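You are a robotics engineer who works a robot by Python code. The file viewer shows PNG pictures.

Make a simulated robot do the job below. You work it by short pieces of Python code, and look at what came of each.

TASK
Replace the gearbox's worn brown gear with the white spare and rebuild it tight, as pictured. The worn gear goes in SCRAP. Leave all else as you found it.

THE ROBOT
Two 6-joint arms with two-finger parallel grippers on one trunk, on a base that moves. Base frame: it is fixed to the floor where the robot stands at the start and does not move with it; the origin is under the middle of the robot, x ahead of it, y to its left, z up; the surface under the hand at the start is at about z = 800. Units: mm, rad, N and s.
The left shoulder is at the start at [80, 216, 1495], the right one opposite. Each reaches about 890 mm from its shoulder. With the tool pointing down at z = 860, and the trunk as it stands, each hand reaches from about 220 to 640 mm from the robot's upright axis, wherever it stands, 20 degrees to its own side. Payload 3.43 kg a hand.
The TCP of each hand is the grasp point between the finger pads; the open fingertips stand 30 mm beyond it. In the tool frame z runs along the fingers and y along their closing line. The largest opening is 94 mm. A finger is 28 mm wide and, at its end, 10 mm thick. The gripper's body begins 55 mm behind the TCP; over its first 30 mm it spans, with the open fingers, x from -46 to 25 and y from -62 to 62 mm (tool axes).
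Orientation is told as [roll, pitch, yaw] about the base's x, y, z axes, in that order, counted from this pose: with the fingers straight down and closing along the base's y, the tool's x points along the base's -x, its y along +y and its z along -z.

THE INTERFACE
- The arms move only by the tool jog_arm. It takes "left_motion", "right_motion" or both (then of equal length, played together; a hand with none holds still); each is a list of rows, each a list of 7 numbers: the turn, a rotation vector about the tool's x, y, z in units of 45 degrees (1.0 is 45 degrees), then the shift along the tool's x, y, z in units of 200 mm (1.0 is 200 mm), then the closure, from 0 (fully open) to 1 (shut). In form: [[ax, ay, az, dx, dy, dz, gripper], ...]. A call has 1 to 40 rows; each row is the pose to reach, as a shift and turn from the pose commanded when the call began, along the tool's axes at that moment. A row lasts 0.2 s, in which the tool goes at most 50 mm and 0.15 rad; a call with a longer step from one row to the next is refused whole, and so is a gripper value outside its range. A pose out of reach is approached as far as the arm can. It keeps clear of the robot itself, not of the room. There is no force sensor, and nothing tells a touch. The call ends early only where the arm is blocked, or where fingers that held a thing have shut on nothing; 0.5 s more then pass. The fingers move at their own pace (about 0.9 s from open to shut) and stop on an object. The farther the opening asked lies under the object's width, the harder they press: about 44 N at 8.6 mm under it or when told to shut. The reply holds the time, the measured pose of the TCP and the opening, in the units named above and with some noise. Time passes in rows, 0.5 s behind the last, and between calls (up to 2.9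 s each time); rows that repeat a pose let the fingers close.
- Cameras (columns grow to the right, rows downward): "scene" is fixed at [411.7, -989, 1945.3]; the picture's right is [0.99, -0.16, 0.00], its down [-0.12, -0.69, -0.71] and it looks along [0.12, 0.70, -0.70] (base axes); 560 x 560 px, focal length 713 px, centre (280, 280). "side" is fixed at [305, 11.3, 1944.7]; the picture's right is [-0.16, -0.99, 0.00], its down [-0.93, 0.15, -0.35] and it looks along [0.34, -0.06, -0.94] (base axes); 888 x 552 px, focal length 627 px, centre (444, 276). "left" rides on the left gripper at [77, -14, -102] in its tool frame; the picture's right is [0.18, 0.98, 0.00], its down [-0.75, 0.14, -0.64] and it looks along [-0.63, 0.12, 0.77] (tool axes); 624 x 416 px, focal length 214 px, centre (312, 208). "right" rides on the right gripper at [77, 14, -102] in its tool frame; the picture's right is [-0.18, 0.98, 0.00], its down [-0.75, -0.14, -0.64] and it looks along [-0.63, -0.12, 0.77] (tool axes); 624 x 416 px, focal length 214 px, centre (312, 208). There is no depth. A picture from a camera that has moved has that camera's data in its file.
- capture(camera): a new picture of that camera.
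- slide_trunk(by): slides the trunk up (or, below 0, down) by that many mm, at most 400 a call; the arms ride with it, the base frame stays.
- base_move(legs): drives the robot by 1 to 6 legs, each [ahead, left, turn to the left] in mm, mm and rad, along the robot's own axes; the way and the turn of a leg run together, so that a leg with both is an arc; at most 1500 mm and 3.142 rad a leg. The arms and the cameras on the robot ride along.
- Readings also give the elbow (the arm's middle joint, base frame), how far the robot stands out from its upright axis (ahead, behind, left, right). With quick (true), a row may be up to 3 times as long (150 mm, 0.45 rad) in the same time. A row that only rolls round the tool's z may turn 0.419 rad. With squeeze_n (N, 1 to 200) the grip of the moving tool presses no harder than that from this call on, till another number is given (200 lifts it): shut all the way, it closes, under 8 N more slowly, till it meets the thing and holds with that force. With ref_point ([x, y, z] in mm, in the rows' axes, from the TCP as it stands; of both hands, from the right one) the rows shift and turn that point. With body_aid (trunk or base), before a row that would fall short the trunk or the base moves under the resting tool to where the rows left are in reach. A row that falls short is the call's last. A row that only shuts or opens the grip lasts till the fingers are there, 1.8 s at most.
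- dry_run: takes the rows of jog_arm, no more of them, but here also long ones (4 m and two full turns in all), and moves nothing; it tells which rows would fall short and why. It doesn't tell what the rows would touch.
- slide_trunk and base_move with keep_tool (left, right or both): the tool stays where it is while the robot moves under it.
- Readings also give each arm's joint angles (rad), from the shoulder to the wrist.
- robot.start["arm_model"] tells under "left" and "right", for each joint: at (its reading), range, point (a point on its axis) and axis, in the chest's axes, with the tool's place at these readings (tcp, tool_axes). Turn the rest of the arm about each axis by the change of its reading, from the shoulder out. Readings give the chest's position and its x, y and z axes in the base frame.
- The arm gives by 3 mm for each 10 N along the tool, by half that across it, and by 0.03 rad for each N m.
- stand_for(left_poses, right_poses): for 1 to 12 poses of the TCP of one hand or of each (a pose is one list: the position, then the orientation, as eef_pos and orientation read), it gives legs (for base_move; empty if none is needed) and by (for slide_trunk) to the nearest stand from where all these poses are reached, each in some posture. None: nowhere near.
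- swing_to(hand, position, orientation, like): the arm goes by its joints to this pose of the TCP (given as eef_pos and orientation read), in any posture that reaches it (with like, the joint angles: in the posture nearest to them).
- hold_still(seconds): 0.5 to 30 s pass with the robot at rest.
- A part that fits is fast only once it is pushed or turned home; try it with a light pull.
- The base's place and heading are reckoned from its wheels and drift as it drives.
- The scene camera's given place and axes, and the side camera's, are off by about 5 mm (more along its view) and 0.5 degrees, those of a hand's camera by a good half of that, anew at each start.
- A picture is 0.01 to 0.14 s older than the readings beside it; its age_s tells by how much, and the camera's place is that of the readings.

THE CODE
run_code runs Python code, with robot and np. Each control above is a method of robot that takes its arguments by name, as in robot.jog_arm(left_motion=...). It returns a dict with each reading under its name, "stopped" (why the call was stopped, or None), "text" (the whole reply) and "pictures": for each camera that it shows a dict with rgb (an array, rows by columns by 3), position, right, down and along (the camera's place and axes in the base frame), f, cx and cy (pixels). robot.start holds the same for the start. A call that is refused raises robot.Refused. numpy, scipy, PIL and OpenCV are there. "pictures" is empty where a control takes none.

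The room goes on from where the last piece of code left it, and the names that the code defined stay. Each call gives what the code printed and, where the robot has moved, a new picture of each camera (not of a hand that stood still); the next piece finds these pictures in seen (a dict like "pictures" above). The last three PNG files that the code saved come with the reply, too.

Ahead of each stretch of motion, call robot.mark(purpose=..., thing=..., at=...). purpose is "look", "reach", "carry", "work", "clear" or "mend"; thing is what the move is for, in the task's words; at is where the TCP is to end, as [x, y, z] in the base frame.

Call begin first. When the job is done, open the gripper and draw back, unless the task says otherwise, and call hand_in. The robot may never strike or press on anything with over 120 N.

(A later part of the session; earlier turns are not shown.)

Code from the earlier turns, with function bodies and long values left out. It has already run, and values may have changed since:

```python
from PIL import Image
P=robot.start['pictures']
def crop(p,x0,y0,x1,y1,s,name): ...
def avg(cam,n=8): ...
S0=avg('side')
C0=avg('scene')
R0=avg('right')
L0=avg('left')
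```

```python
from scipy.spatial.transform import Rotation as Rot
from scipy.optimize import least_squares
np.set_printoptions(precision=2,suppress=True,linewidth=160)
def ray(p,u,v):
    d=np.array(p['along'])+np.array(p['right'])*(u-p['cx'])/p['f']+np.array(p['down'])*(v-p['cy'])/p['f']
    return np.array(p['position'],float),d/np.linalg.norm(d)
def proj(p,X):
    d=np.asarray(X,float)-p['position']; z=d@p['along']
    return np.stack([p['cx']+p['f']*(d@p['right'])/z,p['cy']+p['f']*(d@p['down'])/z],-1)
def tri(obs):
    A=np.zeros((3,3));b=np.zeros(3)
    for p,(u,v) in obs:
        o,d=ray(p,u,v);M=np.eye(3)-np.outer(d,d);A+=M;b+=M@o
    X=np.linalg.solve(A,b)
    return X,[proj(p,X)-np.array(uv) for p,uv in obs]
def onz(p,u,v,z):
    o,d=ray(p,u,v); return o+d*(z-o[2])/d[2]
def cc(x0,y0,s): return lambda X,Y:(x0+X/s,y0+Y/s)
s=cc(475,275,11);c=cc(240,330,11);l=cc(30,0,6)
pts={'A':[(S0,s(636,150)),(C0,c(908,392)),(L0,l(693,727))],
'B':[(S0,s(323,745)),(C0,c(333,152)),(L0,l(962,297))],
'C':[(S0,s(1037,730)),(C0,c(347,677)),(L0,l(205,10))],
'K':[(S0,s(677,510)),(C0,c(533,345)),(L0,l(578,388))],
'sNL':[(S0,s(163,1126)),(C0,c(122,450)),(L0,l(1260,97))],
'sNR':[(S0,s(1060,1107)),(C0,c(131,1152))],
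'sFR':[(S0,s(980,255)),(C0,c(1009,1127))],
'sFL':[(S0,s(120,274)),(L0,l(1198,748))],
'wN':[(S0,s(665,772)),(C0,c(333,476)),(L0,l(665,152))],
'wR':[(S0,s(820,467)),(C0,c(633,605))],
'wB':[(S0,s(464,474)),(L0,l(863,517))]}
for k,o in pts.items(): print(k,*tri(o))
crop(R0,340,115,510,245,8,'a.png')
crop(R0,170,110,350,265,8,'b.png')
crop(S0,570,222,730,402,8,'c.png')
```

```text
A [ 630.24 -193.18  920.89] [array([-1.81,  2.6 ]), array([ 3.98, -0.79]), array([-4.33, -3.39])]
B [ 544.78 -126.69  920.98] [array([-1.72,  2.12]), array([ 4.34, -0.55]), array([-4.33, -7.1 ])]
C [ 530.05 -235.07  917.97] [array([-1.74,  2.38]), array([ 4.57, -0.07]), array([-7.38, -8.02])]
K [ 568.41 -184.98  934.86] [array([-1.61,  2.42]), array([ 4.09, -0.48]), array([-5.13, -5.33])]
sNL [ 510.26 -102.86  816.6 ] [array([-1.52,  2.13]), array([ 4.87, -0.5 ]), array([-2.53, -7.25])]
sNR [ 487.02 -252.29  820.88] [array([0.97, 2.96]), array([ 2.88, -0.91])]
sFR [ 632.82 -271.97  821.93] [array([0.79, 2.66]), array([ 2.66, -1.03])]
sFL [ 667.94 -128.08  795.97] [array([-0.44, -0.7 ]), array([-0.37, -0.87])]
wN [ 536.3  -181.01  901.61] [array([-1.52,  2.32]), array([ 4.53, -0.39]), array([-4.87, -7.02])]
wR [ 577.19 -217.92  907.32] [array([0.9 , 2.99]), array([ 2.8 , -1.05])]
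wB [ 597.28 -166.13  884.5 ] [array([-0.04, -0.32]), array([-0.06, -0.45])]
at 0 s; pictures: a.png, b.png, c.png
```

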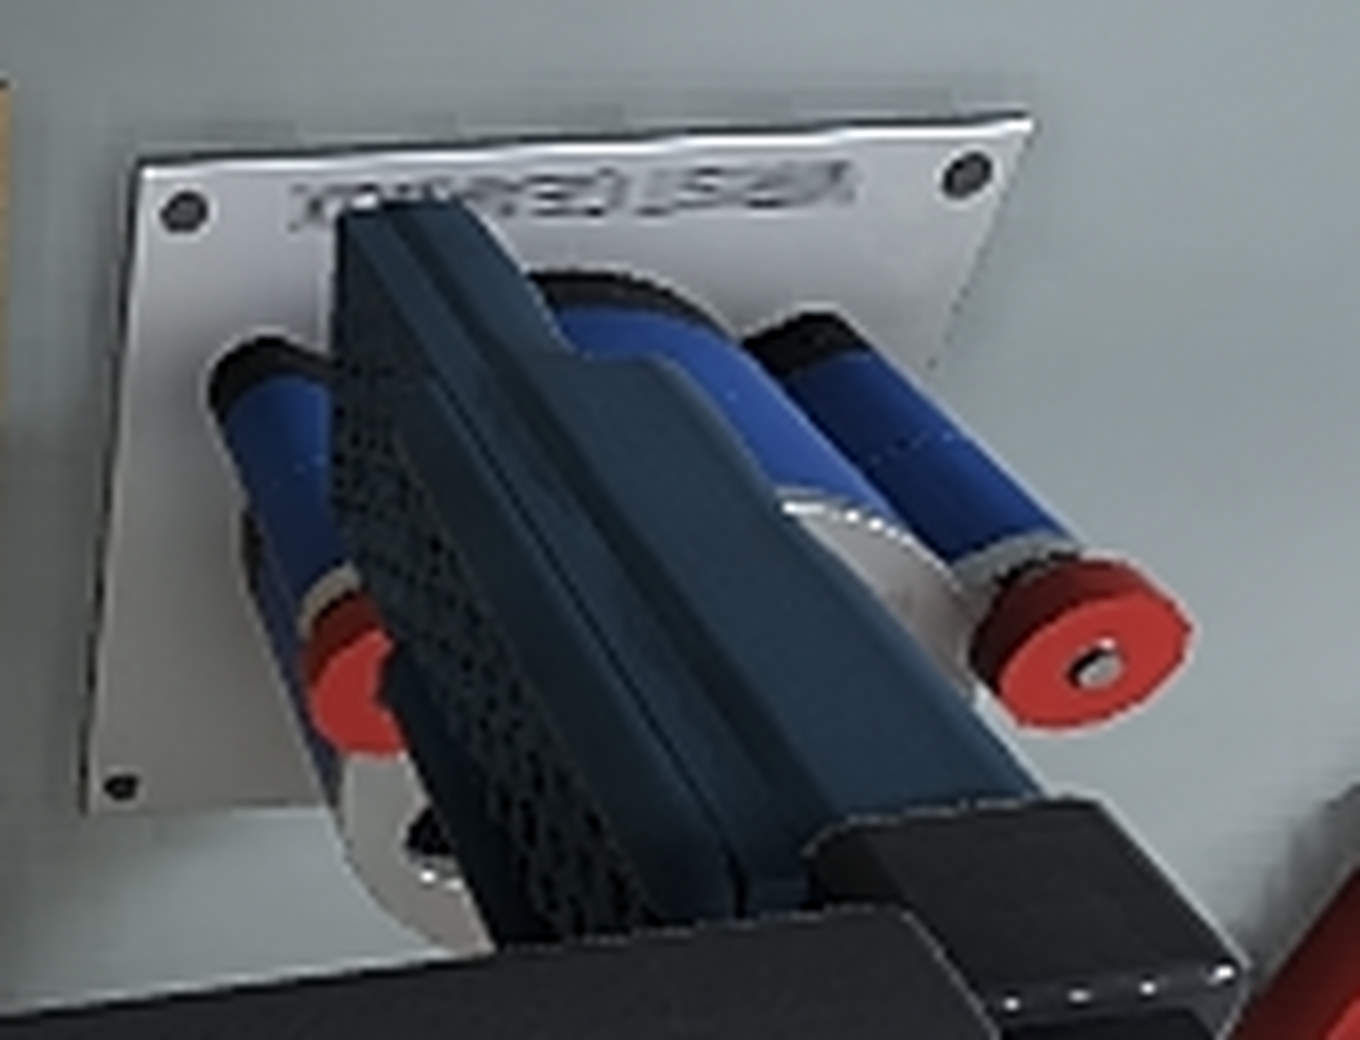

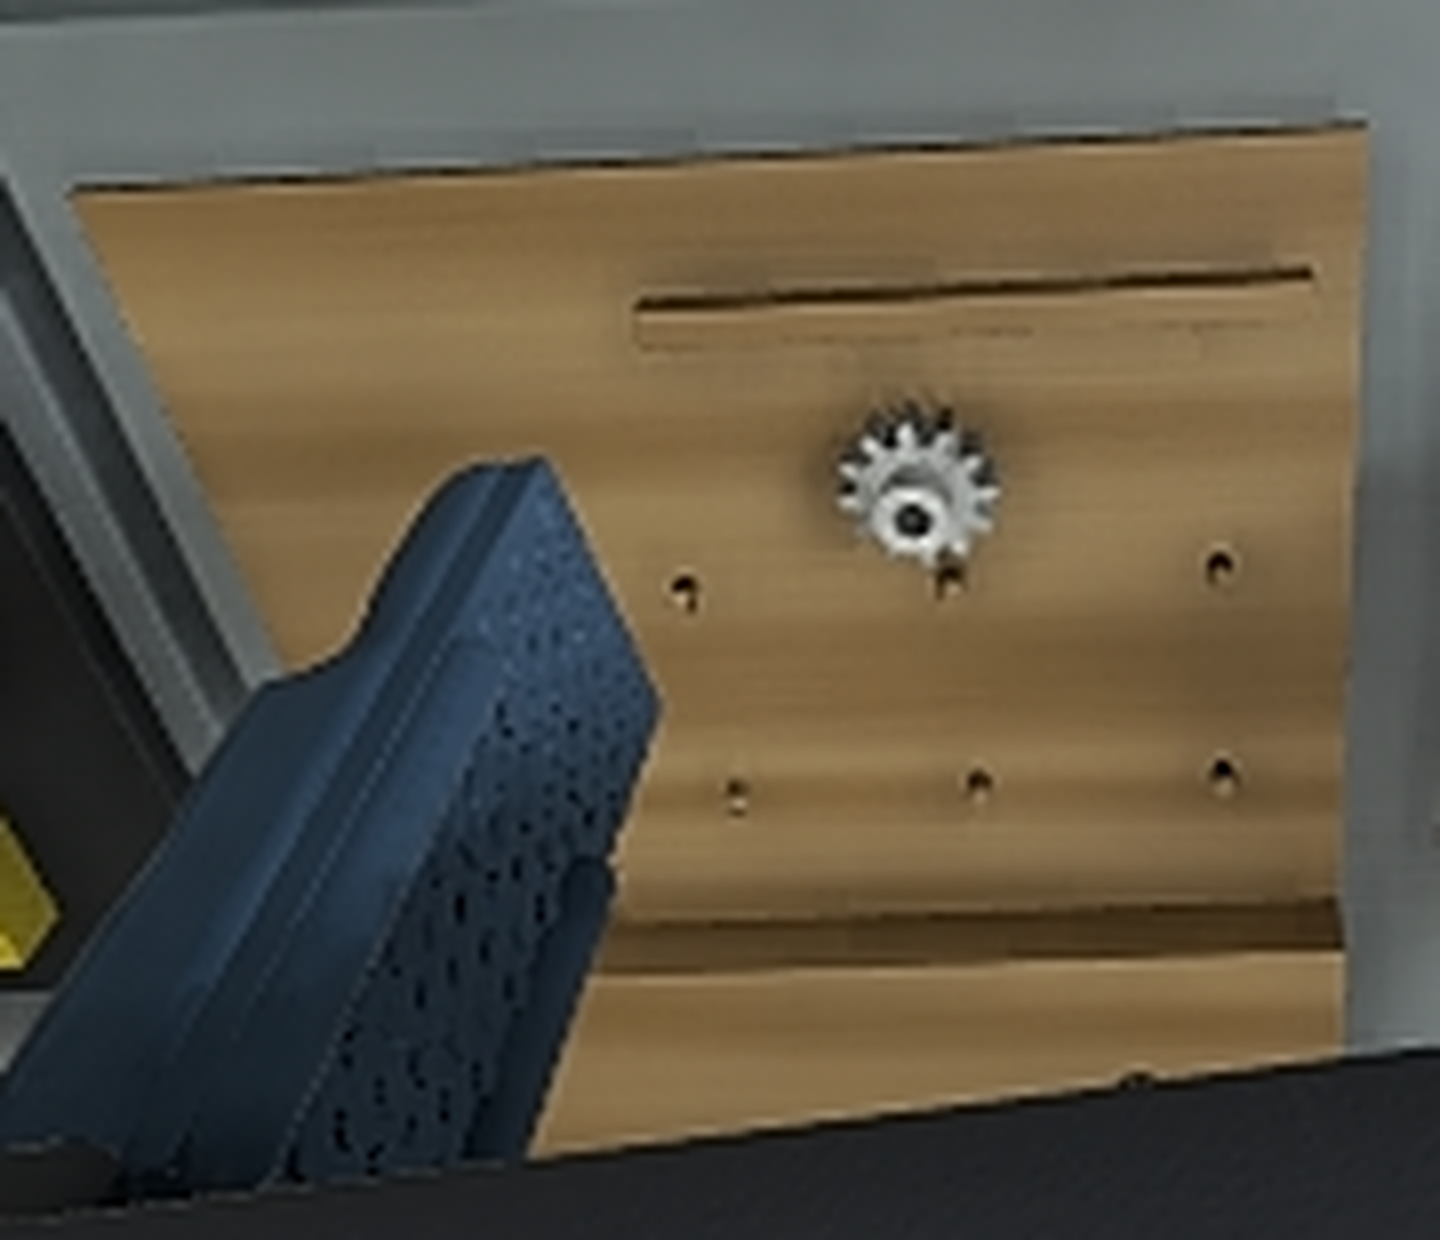

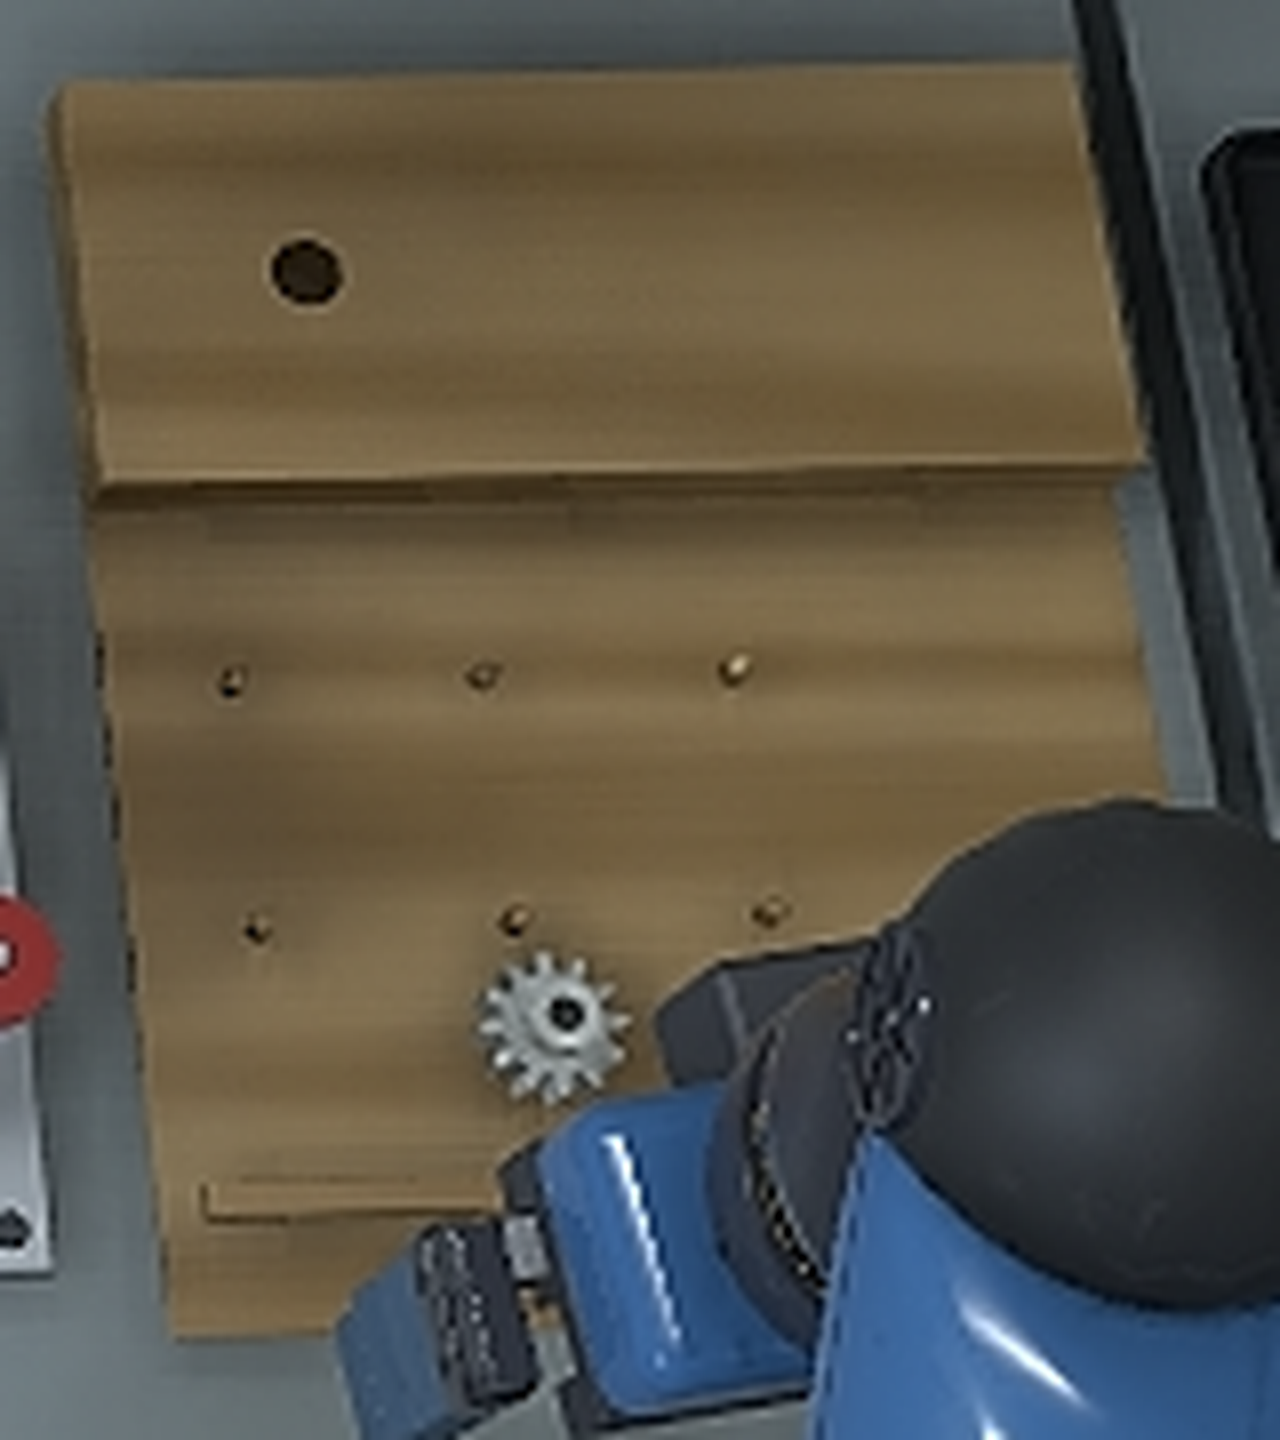

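```python
RD=np.diag([-1.,1,-1])
def Rof(ori): return Rot.from_euler('xyz',ori).as_matrix()@RD
views={}; OBS=[]   # view: name -> (cam, pic)
def addview(n,cam,p): views[n]=(cam,p)
def ob(n,f,d,sig=0.4):
    for k,xy in d.items(): OBS.append((n,k,np.array(f(*xy) if f else xy,float),sig))
def avg(cam,n=8):
    ims=[];ps=[];rs=[]
    for i in range(n):
        r=robot.capture(camera=cam); p=r['pictures'][cam]; ims.append(p['rgb'].astype(np.float32)); ps.append(p); rs.append(r)
    p=dict(p); p['rgbf']=np.mean(ims,0); p['rgb']=np.clip(p['rgbf'],0,255).round().astype(np.uint8)
    for k in ['position','right','down','along']: p[k]=np.mean([q[k] for q in ps],0)
    p['spread']=np.std([q['position'] for q in ps],0)
    p['last']=r
    return p
R0=avg('right'); L0=avg('left'); print(R0['position'],R0['spread'],R0['last'].keys(),R0['last']['text'])
addview('S0','side',S0);addview('C0','scene',C0);addview('R0','right',R0);addview('L0','left',L0)
nm={id(S0):'S0',id(C0):'C0'}
for k,o in pts.items():
    for p,uv in o: OBS.append((nm.get(id(p),'L0'),k,np.array(uv),0.4 if id(p) in nm else 0.7))
ob('R0',cc(340,115,8),dict(sNR=(183,211),sNL=(965,175),sFR=(120,786),B=(1099,667)))
ob('R0',cc(170,110,8),dict(SP=(912,520),p3=(684,597),p2=(951,582),p1=(1222,574),p6=(737,800),p5=(979,789),p4=(1224,780),tNL=(1368,128),bFL=(1345,950)),0.6)
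ob('S0',cc(570,222,8),dict(SP=(566,1014),p4=(235,675),p5=(487,671),p6=(739,664),p1=(262,922),p2=(518,915),p3=(775,908),hole=(307,272),bFL=(104,483),tNL=(176,1336)),0.6)
ob('C0',cc(220,320,5),dict(SP=(285,857),p1=(353,716),p2=(362,869),p3=(370,1031),p4=(519,713),p5=(533,865),p6=(548,1027),hole=(802,745),bFL=(640,618),tNL=(95,661)),0.6)
ob('L0',cc(30,0,6),dict(p4=(305,388),p5=(8,292),hole=(273,759),bFL=(455,632)),0.8)
CAMS=['side','scene','right','left']
CAL={c:np.zeros(6) for c in CAMS}; PT={}
def adj(p,e):
    M=np.stack([p['right'],p['down'],p['along']],1); U,_,V=np.linalg.svd(M); M=U@V
    M2=M@Rot.from_rotvec(e[3:]).as_matrix(); q=dict(p)
    q['position']=p['position']+M@e[:3]; q['right'],q['down'],q['along']=M2.T; return q
def cal(p,cam='right'): return adj(p,CAL[cam])
def BA(verbose=True):
    global VE
    names=sorted({k for _,k,_,_ in OBS if sum(1 for o in OBS if o[1]==k)>1})
    hv=[n for n in views if views[n][0] in('left','right')]
    X0=[PT[k] if k in PT else tri([(views[n][1],uv) for n,kk,uv,_ in OBS if kk==k])[0] for k in names]
    x0=np.concatenate([np.concatenate([CAL[c] for c in CAMS]),np.zeros(6*len(hv)),np.ravel(X0)])
    G={n:[(names.index(k),uv,s) for nn,k,uv,s in OBS if nn==n and k in names] for n in views}
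    G={n:(np.array([a[0] for a in g]),np.array([a[1] for a in g]),np.array([a[2] for a in g])) for n,g in G.items() if g}
    def unpack(x):
        return {c:x[6*i:6*i+6] for i,c in enumerate(CAMS)},{n:x[24+6*i:30+6*i] for i,n in enumerate(hv)},x[24+6*len(hv):].reshape(-1,3)
    def res(x,det=False):
        E,V,X=unpack(x);r=[];D={}
        for n,(ix,uv,s) in G.items():
            cam,p=views[n]; q=adj(p,E[cam])
            if n in V: q=adj(q,V[n])
            d=proj(q,X[ix])-uv; D[n]={names[i]:dd for i,dd in zip(ix,d)}; r.append((d/s[:,None]).ravel())
        if det: return D
        for c in CAMS:
            sg=np.array([5,5,8,.009,.009,.009])*(1 if c in('side','scene') else 0.55); r.append(E[c]/sg)
        for n in hv: r.append(V[n]/np.array([.4,.4,.4,.001,.001,.001]))
        return np.concatenate(r)
    o=least_squares(res,x0,x_scale='jac',loss='soft_l1',f_scale=2.5)
    E,VE,X=unpack(o.x); C=np.linalg.inv(o.jac.T@o.jac); sd=np.sqrt(np.diag(C)); Es,_,Xs=unpack(sd)
    CAL.update(E); PT.update(dict(zip(names,X)))
    if verbose:
        for c in CAMS: print(c,E[c][:3],np.degrees(E[c][3:]),'+-',Es[c][:3],np.degrees(Es[c][3:]))
        for k,a,b in zip(names,X,Xs): print(k,a,b)
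        D=res(o.x,True)
        for n in D: print(n,'rms',np.sqrt(np.mean(np.square(list(D[n].values())))).round(2),{k:v.round(1).tolist() for k,v in D[n].items() if np.abs(v).max()>0.9})
BA()
```

```text
[ 344.6 -305.7 1132.5] [0. 0. 0.] dict_keys(['stopped', 'text', 'taken', 'pictures']) taken
side [-0.94  0.92 -2.33] [ 0.01 -0.1   0.17] +- [3.8  3.75 5.14] [0.21 0.21 0.21]
scene [ 0.09  0.29 -0.94] [-0.15  0.54  0.06] +- [4.25 4.42 6.4 ] [0.21 0.2  0.22]
right [0.78 0.64 1.9 ] [0.01 0.02 0.04] +- [2.24 2.2  3.17] [0.24 0.24 0.21]
left [-0.62 -0.72 -1.46] [ 0.15  0.1  -0.1 ] +- [2.18 2.13 3.14] [0.23 0.22 0.21]
A [ 635.65 -195.52  913.73] [3.01 2.31 3.71]
B [ 549.09 -127.84  913.67] [2.76 2.22 3.73]
C [ 533.61 -236.98  913.1 ] [2.72 2.29 3.62]
K [ 572.62 -187.01  928.93] [2.79 2.25 3.61]
SP [ 518.52 -383.7   827.33] [2.94 2.64 4.22]
bFL [ 661.83 -310.32  824.81] [3.29 2.57 4.22]
hole [ 705.69 -371.34  826.68] [3.47 2.75 4.23]
p1 [ 553.64 -324.68  811.73] [3.04 2.55 4.38]
p2 [ 545.65 -384.08  810.92] [3.03 2.68 4.33]
p3 [ 537.45 -443.27  812.08] [3.03 2.83 4.28]
p4 [ 612.78 -333.42  811.6 ] [3.15 2.59 4.25]
p5 [ 604.59 -392.66  811.55] [3.15 2.72 4.24]
p6 [ 596.68 -451.75  811.7 ] [3.19 2.89 4.31]
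sFL [ 661.18 -123.6   811.22] [4.34 2.94 9.27]
sFR [ 641.33 -272.21  808.7 ] [3.23 2.5  4.34]
sNL [ 514.37 -103.36  808.11] [2.86 2.39 4.45]
sNR [ 493.82 -251.58  807.81] [2.84 2.39 4.34]
tNL [ 464.67 -283.03  805.69] [2.85 2.46 4.53]
wB [ 592.83 -161.12  896.07] [3.04 2.54 4.93]
wN [ 540.18 -182.67  895.62] [2.76 2.27 3.81]
wR [ 584.96 -217.25  895.07] [2.9  2.33 3.88]
S0 rms 0.14 {}
C0 rms 0.1 {}
R0 rms 0.12 {}
L0 rms 0.19 {}
at 0 s; pictures: none, as the robot has not moved
```

```python
CMD={'right':[np.array([421.,-320.7,1030.]),Rof([0,0,0])],'left':[np.array([588.5,8.2,1086.8]),Rof([0,0,0])]}
YAW={'right':0.,'left':0.}; OPN={'right':94.,'left':94.}
def row(h,p,R,w):
    p0,R0_=CMD[h]
    return list(Rot.from_matrix(R0_.T@R).as_rotvec()/(np.pi/4))+list(R0_.T@(np.asarray(p)-p0)/200)+[float(np.clip(1-w/94,0,1))]
def dry(h,poses):
    r=robot.dry_run(**{h+'_motion':[row(h,p[:3],Rof([0,0,p[3]]),94) for p in poses]}); print(r['text'])
Sc=cal(S0,'side');Cc=cal(C0,'scene');Lc=cal(L0,'left');Rc=cal(R0)
crop(C0,305,255,390,315,12,'a.png');crop(L0,295,150,385,225,12,'b.png');crop(R0,485,195,595,265,10,'c.png')
for p in [(573,-187,1010,-.14),(636,-195,930,0),(583,-329,840,0),(560,10,835,0),(518,-384,845,0),(680,70,845,0)]:
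    print(p); dry('right',[p])
dry('left',[(440,300,1025,0)])
```

```text
(573, -187, 1010, -0.14)
every row is in reach
(636, -195, 930, 0)
every row is in reach
(583, -329, 840, 0)
every row is in reach
(560, 10, 835, 0)
right hand would fall short: row 1 (row 1: the arm would meet the other arm; short by 82.0 mm and 0.0 rad; the last pose is in reach with the trunk moved by -50.0 mm; with body_aid the robot looks for a place from which the rows are in reach)
(518, -384, 845, 0)
every row is in reach
(680, 70, 845, 0)
right hand would fall short: row 1 (row 1: the arm would meet the other arm; short by 211.0 mm and 0.0 rad; the last pose is in reach with the trunk moved by -350.0 mm; with body_aid the robot looks for a place from which the rows are in reach)
every row is in reach
at 0 s; pictures: scene, side, a.png, b.png, c.png
```

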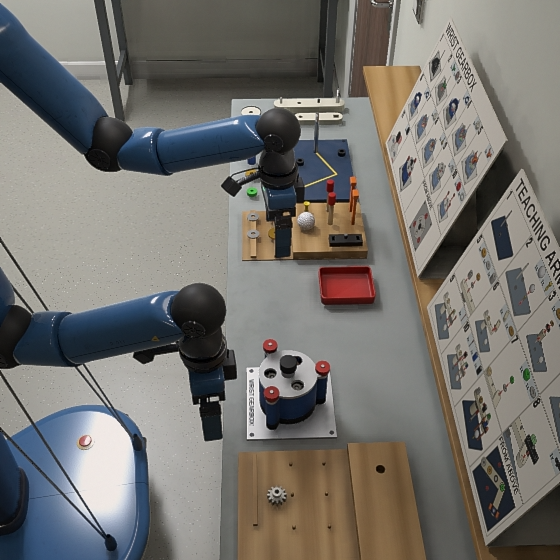

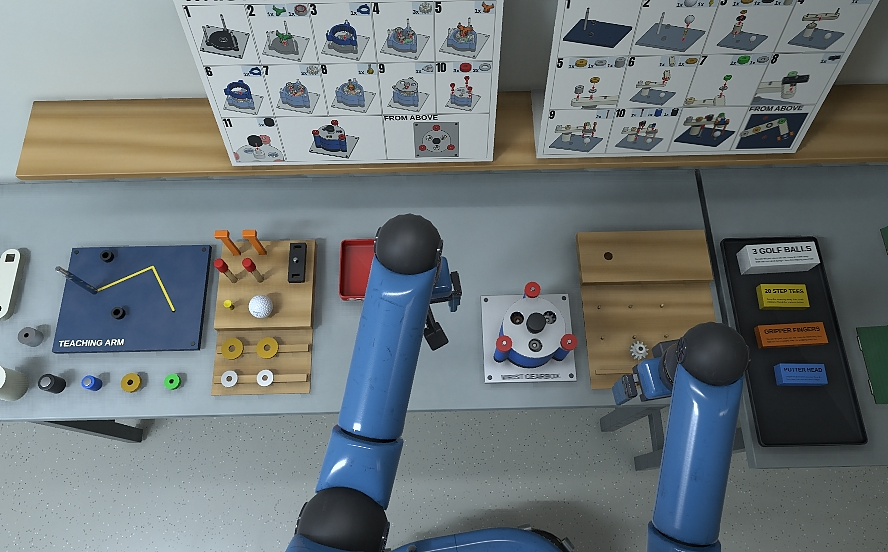

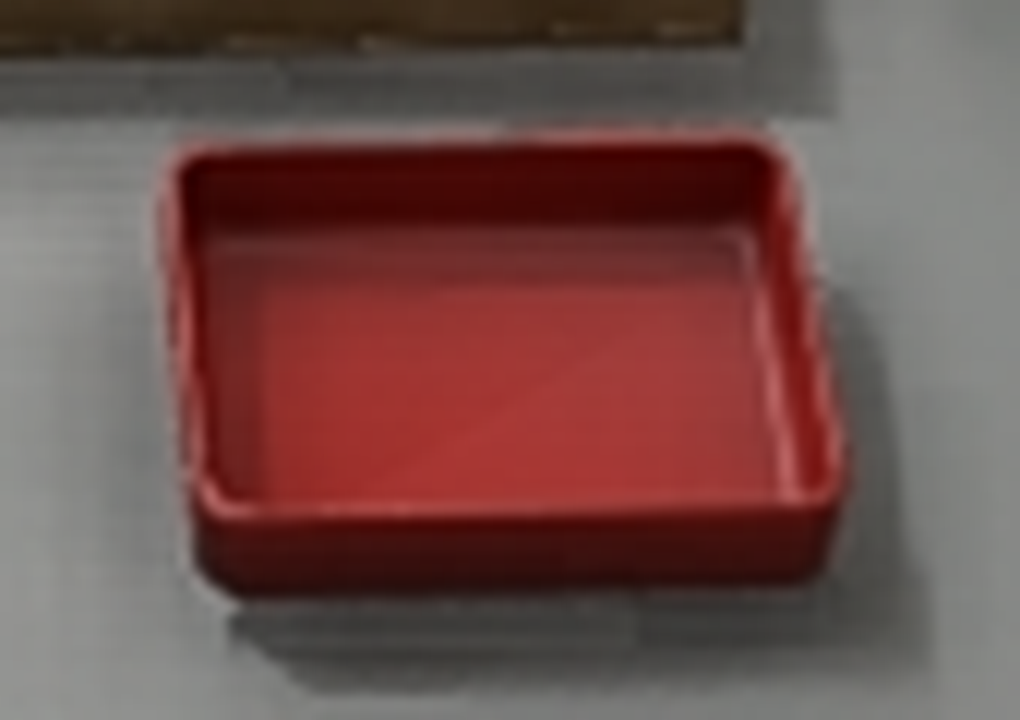

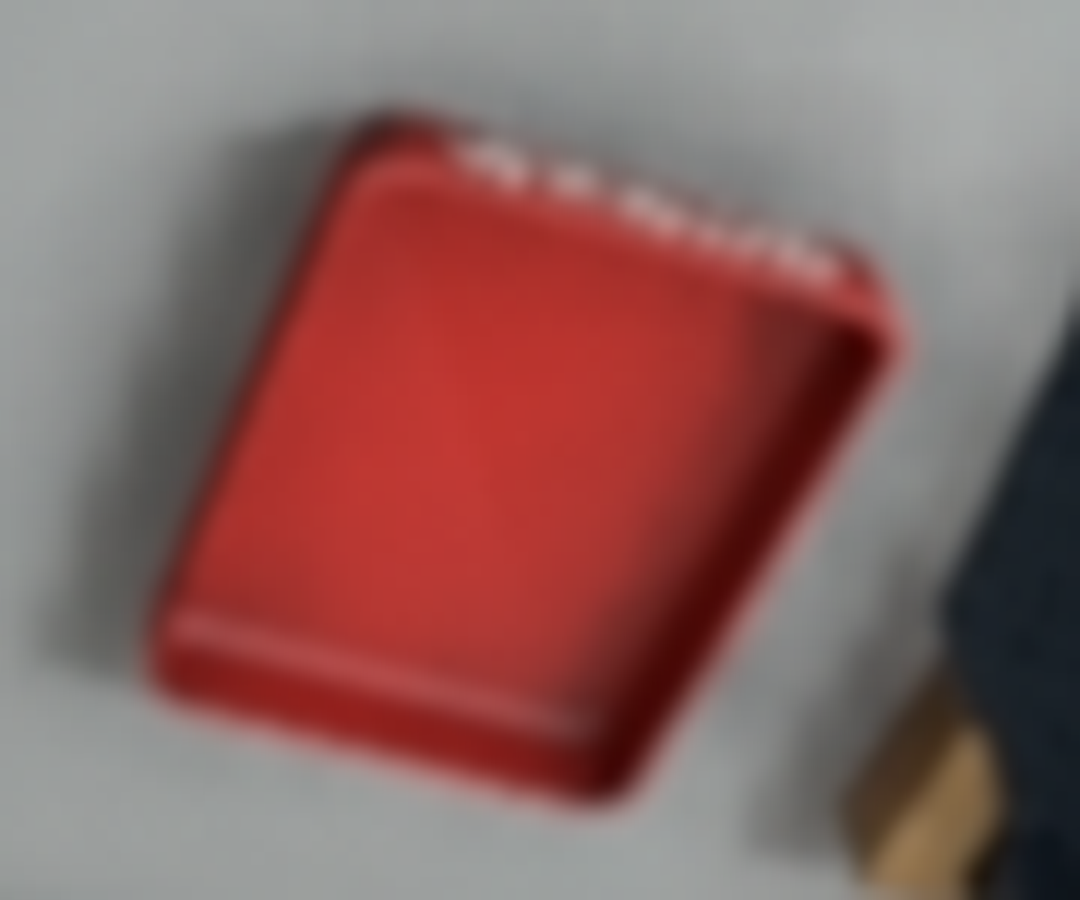

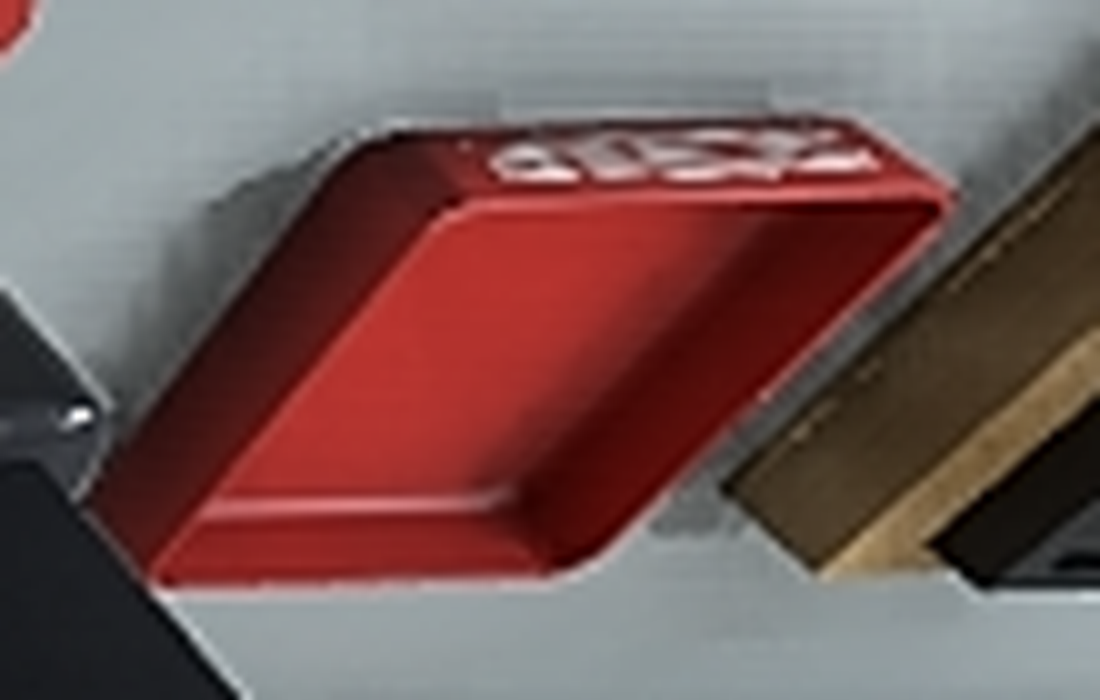

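```python
c=cc(305,255,12);l=cc(295,150,12)
for a,b in [((170,155),(905,325)),((785,135),(620,810)),((845,495),(140,690)),((205,515),(355,150))]:
    print(tri([(Cc,c(*a)),(Lc,l(*b))]))
for uv in [(200,416),(450,409),(600,405),(560,178),(310,394),(314,240)]: print(onz(Sc,*uv,800))
AM=robot.start['arm_model']
def fk(h,q,chest=(0,0,1495),axes=np.eye(3)):
    m=AM[h];R=np.eye(3);t=np.zeros(3)
    for i in range(7):
        a=np.array(m['axis'][i])
        if not a.any(): continue
        Ri=Rot.from_rotvec(a/np.linalg.norm(a)*(q[i]-m['at'][i])).as_matrix();pt=np.array(m['point'][i])
        t=t+R@(pt-Ri@pt);R=R@Ri
    A=np.array(axes).T
    return A@(R@m['tcp']+t)+chest,A@R@np.array(m['tool_axes']).T
def ik(h,p,R,chest=(0,0,1495),q0=None):
    m=AM[h];ix=[0,1,3,4,5,6];q0=np.array(m['at'] if q0 is None else q0,float)
    def f(x):
        q=np.zeros(7);q[ix]=x;P_,R_=fk(h,q,chest);return np.r_[P_-p,300*Rot.from_matrix(R_@R.T).as_rotvec()]
    o=least_squares(f,q0[ix]);q=np.zeros(7);q[ix]=o.x;return q,np.linalg.norm(o.fun)
for ch in [(0,0,1495),(0,0,1440)]:
  for p in [(573,-187,1010),(636,-195,930),(534,-237,990),(583,-329,840),(560,10,835),(518,-384,845),(518,-384,960)]:
    print(ch,p,*ik('right',np.array(p),Rof([0,0,0]),ch))
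```

```text
(array([706.48, 146.36, 829.14]), [array([ 0.09, -0.09]), array([-0.03, -0.15])])
(array([822.54, 133.85, 826.  ]), [array([-0.29,  0.49]), array([0.2 , 0.53])])
(array([807.77,  37.81, 828.51]), [array([-0.29,  0.38]), array([0.13, 0.46])])
(array([692.14,  51.27, 830.45]), [array([-0.06,  0.05]), array([0.01, 0.1 ])])
[531.49 424.25 800.  ]
[471.04 -22.7  800.  ]
[ 434.26 -291.98  800.  ]
[ 901.03 -325.28  800.  ]
[538.97 224.93 800.  ]
[843.84 190.3  800.  ]
(0, 0, 1495) (573, -187, 1010) [-0.06  0.4   0.    1.4   0.   -1.81  0.06] 7.164460824534222e-13
(0, 0, 1495) (636, -195, 930) [-0.04  0.66  0.    0.71  0.   -1.38  0.04] 5.190294264025508e-12
(0, 0, 1495) (534, -237, 990) [ 0.05  0.28  0.    1.52  0.   -1.8  -0.05] 1.486573579586132e-13
(0, 0, 1495) (583, -329, 840) [ 0.22  0.75  0.    0.22 -0.   -0.97 -0.22] 0.7644029177998389
(0, 0, 1495) (560, 10, 835) [-0.44  0.76  0.    0.22  0.   -0.95  0.44] 13.55100593544742
(0, 0, 1495) (518, -384, 845) [ 0.37  0.4   0.    0.88 -0.   -1.28 -0.37] 2.956711093920361e-13
(0, 0, 1495) (518, -384, 960) [ 0.37  0.32  0.    1.37 -0.   -1.69 -0.37] 1.810050608547026e-13
(0, 0, 1440) (573, -187, 1010) [-0.06  0.44  0.    1.53  0.   -1.96  0.06] 9.891220237397836e-14
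(0, 0, 1440) (636, -195, 930) [-0.04  0.61  0.    0.98  0.   -1.59  0.04] 2.1984964992002484e-13
(0, 0, 1440) (534, -237, 990) [ 0.05  0.31  0.    1.65  0.   -1.97 -0.05] 1.3586521890502853e-13
(0, 0, 1440) (583, -329, 840) [ 0.22  0.52  0.    0.85 -0.   -1.37 -0.22] 1.6857272367051178e-13
(0, 0, 1440) (560, 10, 835) [-0.44  0.6   0.    0.69  0.   -1.3   0.44] 4.336994404762072e-13
(0, 0, 1440) (518, -384, 845) [ 0.37  0.34  0.    1.15 -0.   -1.5  -0.37] 2.2014354565651806e-13
(0, 0, 1440) (518, -384, 960) [ 0.37  0.34  0.    1.52 -0.   -1.86 -0.37] 3.277371625845009e-13
at 0 s; pictures: none, as the robot has not moved
```

```python
ch=(130,140,1495)
def tiltR(yaw,tilt): return Rot.from_euler('z',yaw).as_matrix()@Rot.from_euler('y',-tilt).as_matrix()@RD
print(ik('right',np.array([735,82,845]),tiltR(.3,.35),ch))
for p in [(549,-128,1010),(636,-195,930),(583,-329,840),(575,-388,840),(518,-384,845),(580,20,835)]: print(p,*ik('right',np.array(p),Rof([0,0,0]),ch))
robot.mark(purpose='reach',thing="gearbox's black knob",at=[551,-181,1030])
r=robot.base_move(legs=[[130,140,0]]); print(r['text'])
```

```text
(array([-0.29,  0.47,  0.  ,  0.73,  0.  , -0.85, -0.01]), np.float64(1.941501020312752e-13))
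(549, -128, 1010) [ 0.15 -0.01  0.    1.95  0.   -1.95 -0.15] 2.341779140469405e-13
(636, -195, 930) [ 0.27  0.24  0.    1.39 -0.   -1.63 -0.27] 1.6847400373182528e-13
(583, -329, 840) [ 0.6   0.34  0.    0.96 -0.   -1.3  -0.6 ] 1.880975841464431e-13
(575, -388, 840) [ 0.71  0.46  0.    0.76 -0.   -1.23 -0.71] 7.555413479768693e-13
(518, -384, 845) [ 0.79  0.28  0.    1.07 -0.   -1.35 -0.79] 3.4180899696240686e-13
(580, 20, 835) [-0.25  0.12  0.    1.25  0.   -1.37  0.25] 8.345619978353965e-14
time: 2.4
left_eef_pos: [719.5, 147.9, 1086.0]
left_orientation: [-0.002, 0.002, -0.002]
left_gripper_width: 94.0
left_joint angles: [-0.387, 0.609, 0.0, 1.309, 0.0, -1.918, 0.387]
left_elbow: [428.5, 265.5, 1218.5]
right_eef_pos: [550.6, -181.9, 1029.0]
right_orientation: [-0.001, 0.002, -0.004]
right_gripper_width: 94.0
right_joint angles: [0.3, 0.045, 0.0, 1.958, 0.0, -2.005, -0.3]
right_elbow: [261.3, -93.7, 1135.1]
trunk travel left (down, up): [-826.0, 14.0]
robot x, y, heading: [129.0, 139.6, 0.0]
stands out: [639.0, 410.0, 377.0, 382.0]
chest position: [131.4, 139.8, 1495.3]
chest axes: [[1.0, -0.0024, -0.0014], [0.0024, 1.0, -0.0013], [0.0014, 0.0013, 1.0]]
at 2 s; pictures: scene, right, left, side
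```

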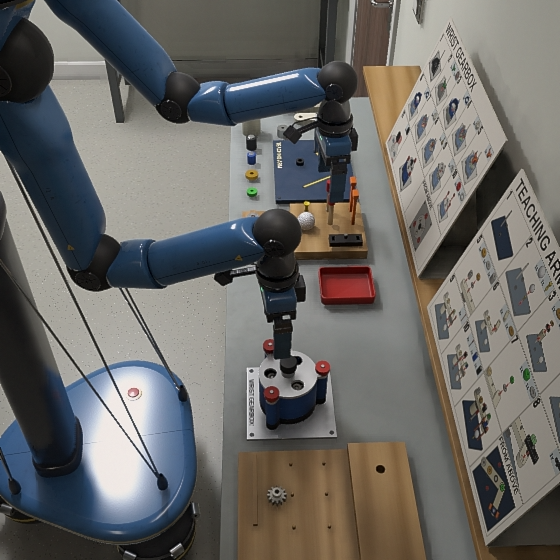

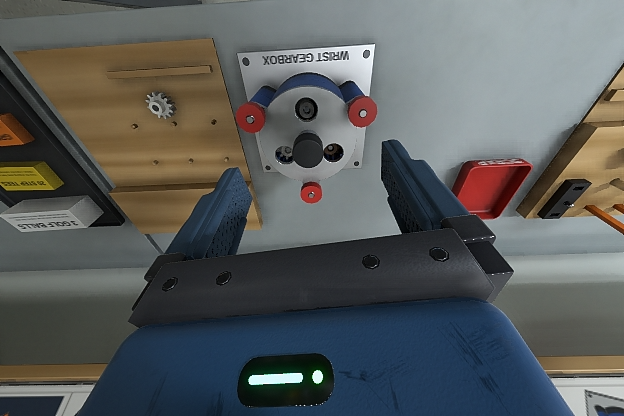

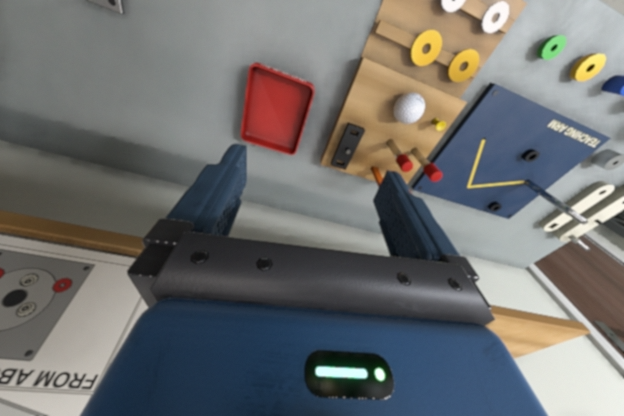

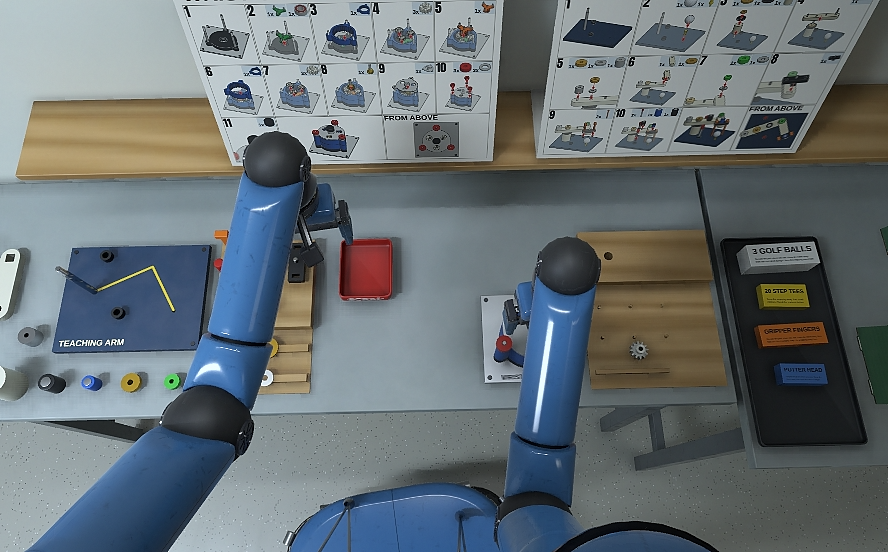

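```python
def rd(r,h='right'):
    p,R=fk(h,r[h+'_joint angles'],np.array(r['chest position']),r['chest axes'])
    print(r['time'],r[h+'_eef_pos'],r[h+'_orientation'],r[h+'_gripper_width'],r[h+'_joint angles'],'chest',r['chest position'],r['chest axes'][0],'fk',p,r['stopped'])
for i in range(3):
    r=robot.hold_still(seconds=0.5); rd(r); print(robot.capture(camera='right')['pictures']['right']['position'])
R1=avg('right')
crop(R1,225,35,390,210,8,'a.png'); crop(R1,95,30,270,240,7,'b.png')
L1=avg('left'); crop(L1,0,240,130,400,8,'c.png')
```

```text
2.9 [550.1, -183.4, 1029.2] [0.001, 0.0, -0.004] 94.0 [0.3, 0.045, 0.0, 1.958, 0.0, -2.005, -0.3] chest [130.3, 139.1, 1495.3] [1.0, -0.0028, -0.0005] fk [ 549.67 -183.13 1029.38] None
[ 472.7 -167.6 1130. ]
3.5 [549.7, -183.8, 1029.3] [0.001, 0.0, -0.004] 94.0 [0.3, 0.045, 0.0, 1.958, 0.0, -2.005, -0.3] chest [130.4, 138.5, 1495.4] [1.0, -0.0027, 0.0] fk [ 550.04 -183.45 1029.53] None
[ 472.3 -168.  1130. ]
4.0 [549.9, -183.4, 1029.3] [0.001, 0.0, -0.004] 94.0 [0.3, 0.045, 0.0, 1.958, 0.0, -2.005, -0.3] chest [130.7, 138.9, 1495.4] [1.0, -0.0027, -0.0002] fk [ 550.25 -183.19 1029.54] None
[ 472.5 -167.7 1130. ]
at 4 s; pictures: scene, side, a.png, b.png, c.png
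```

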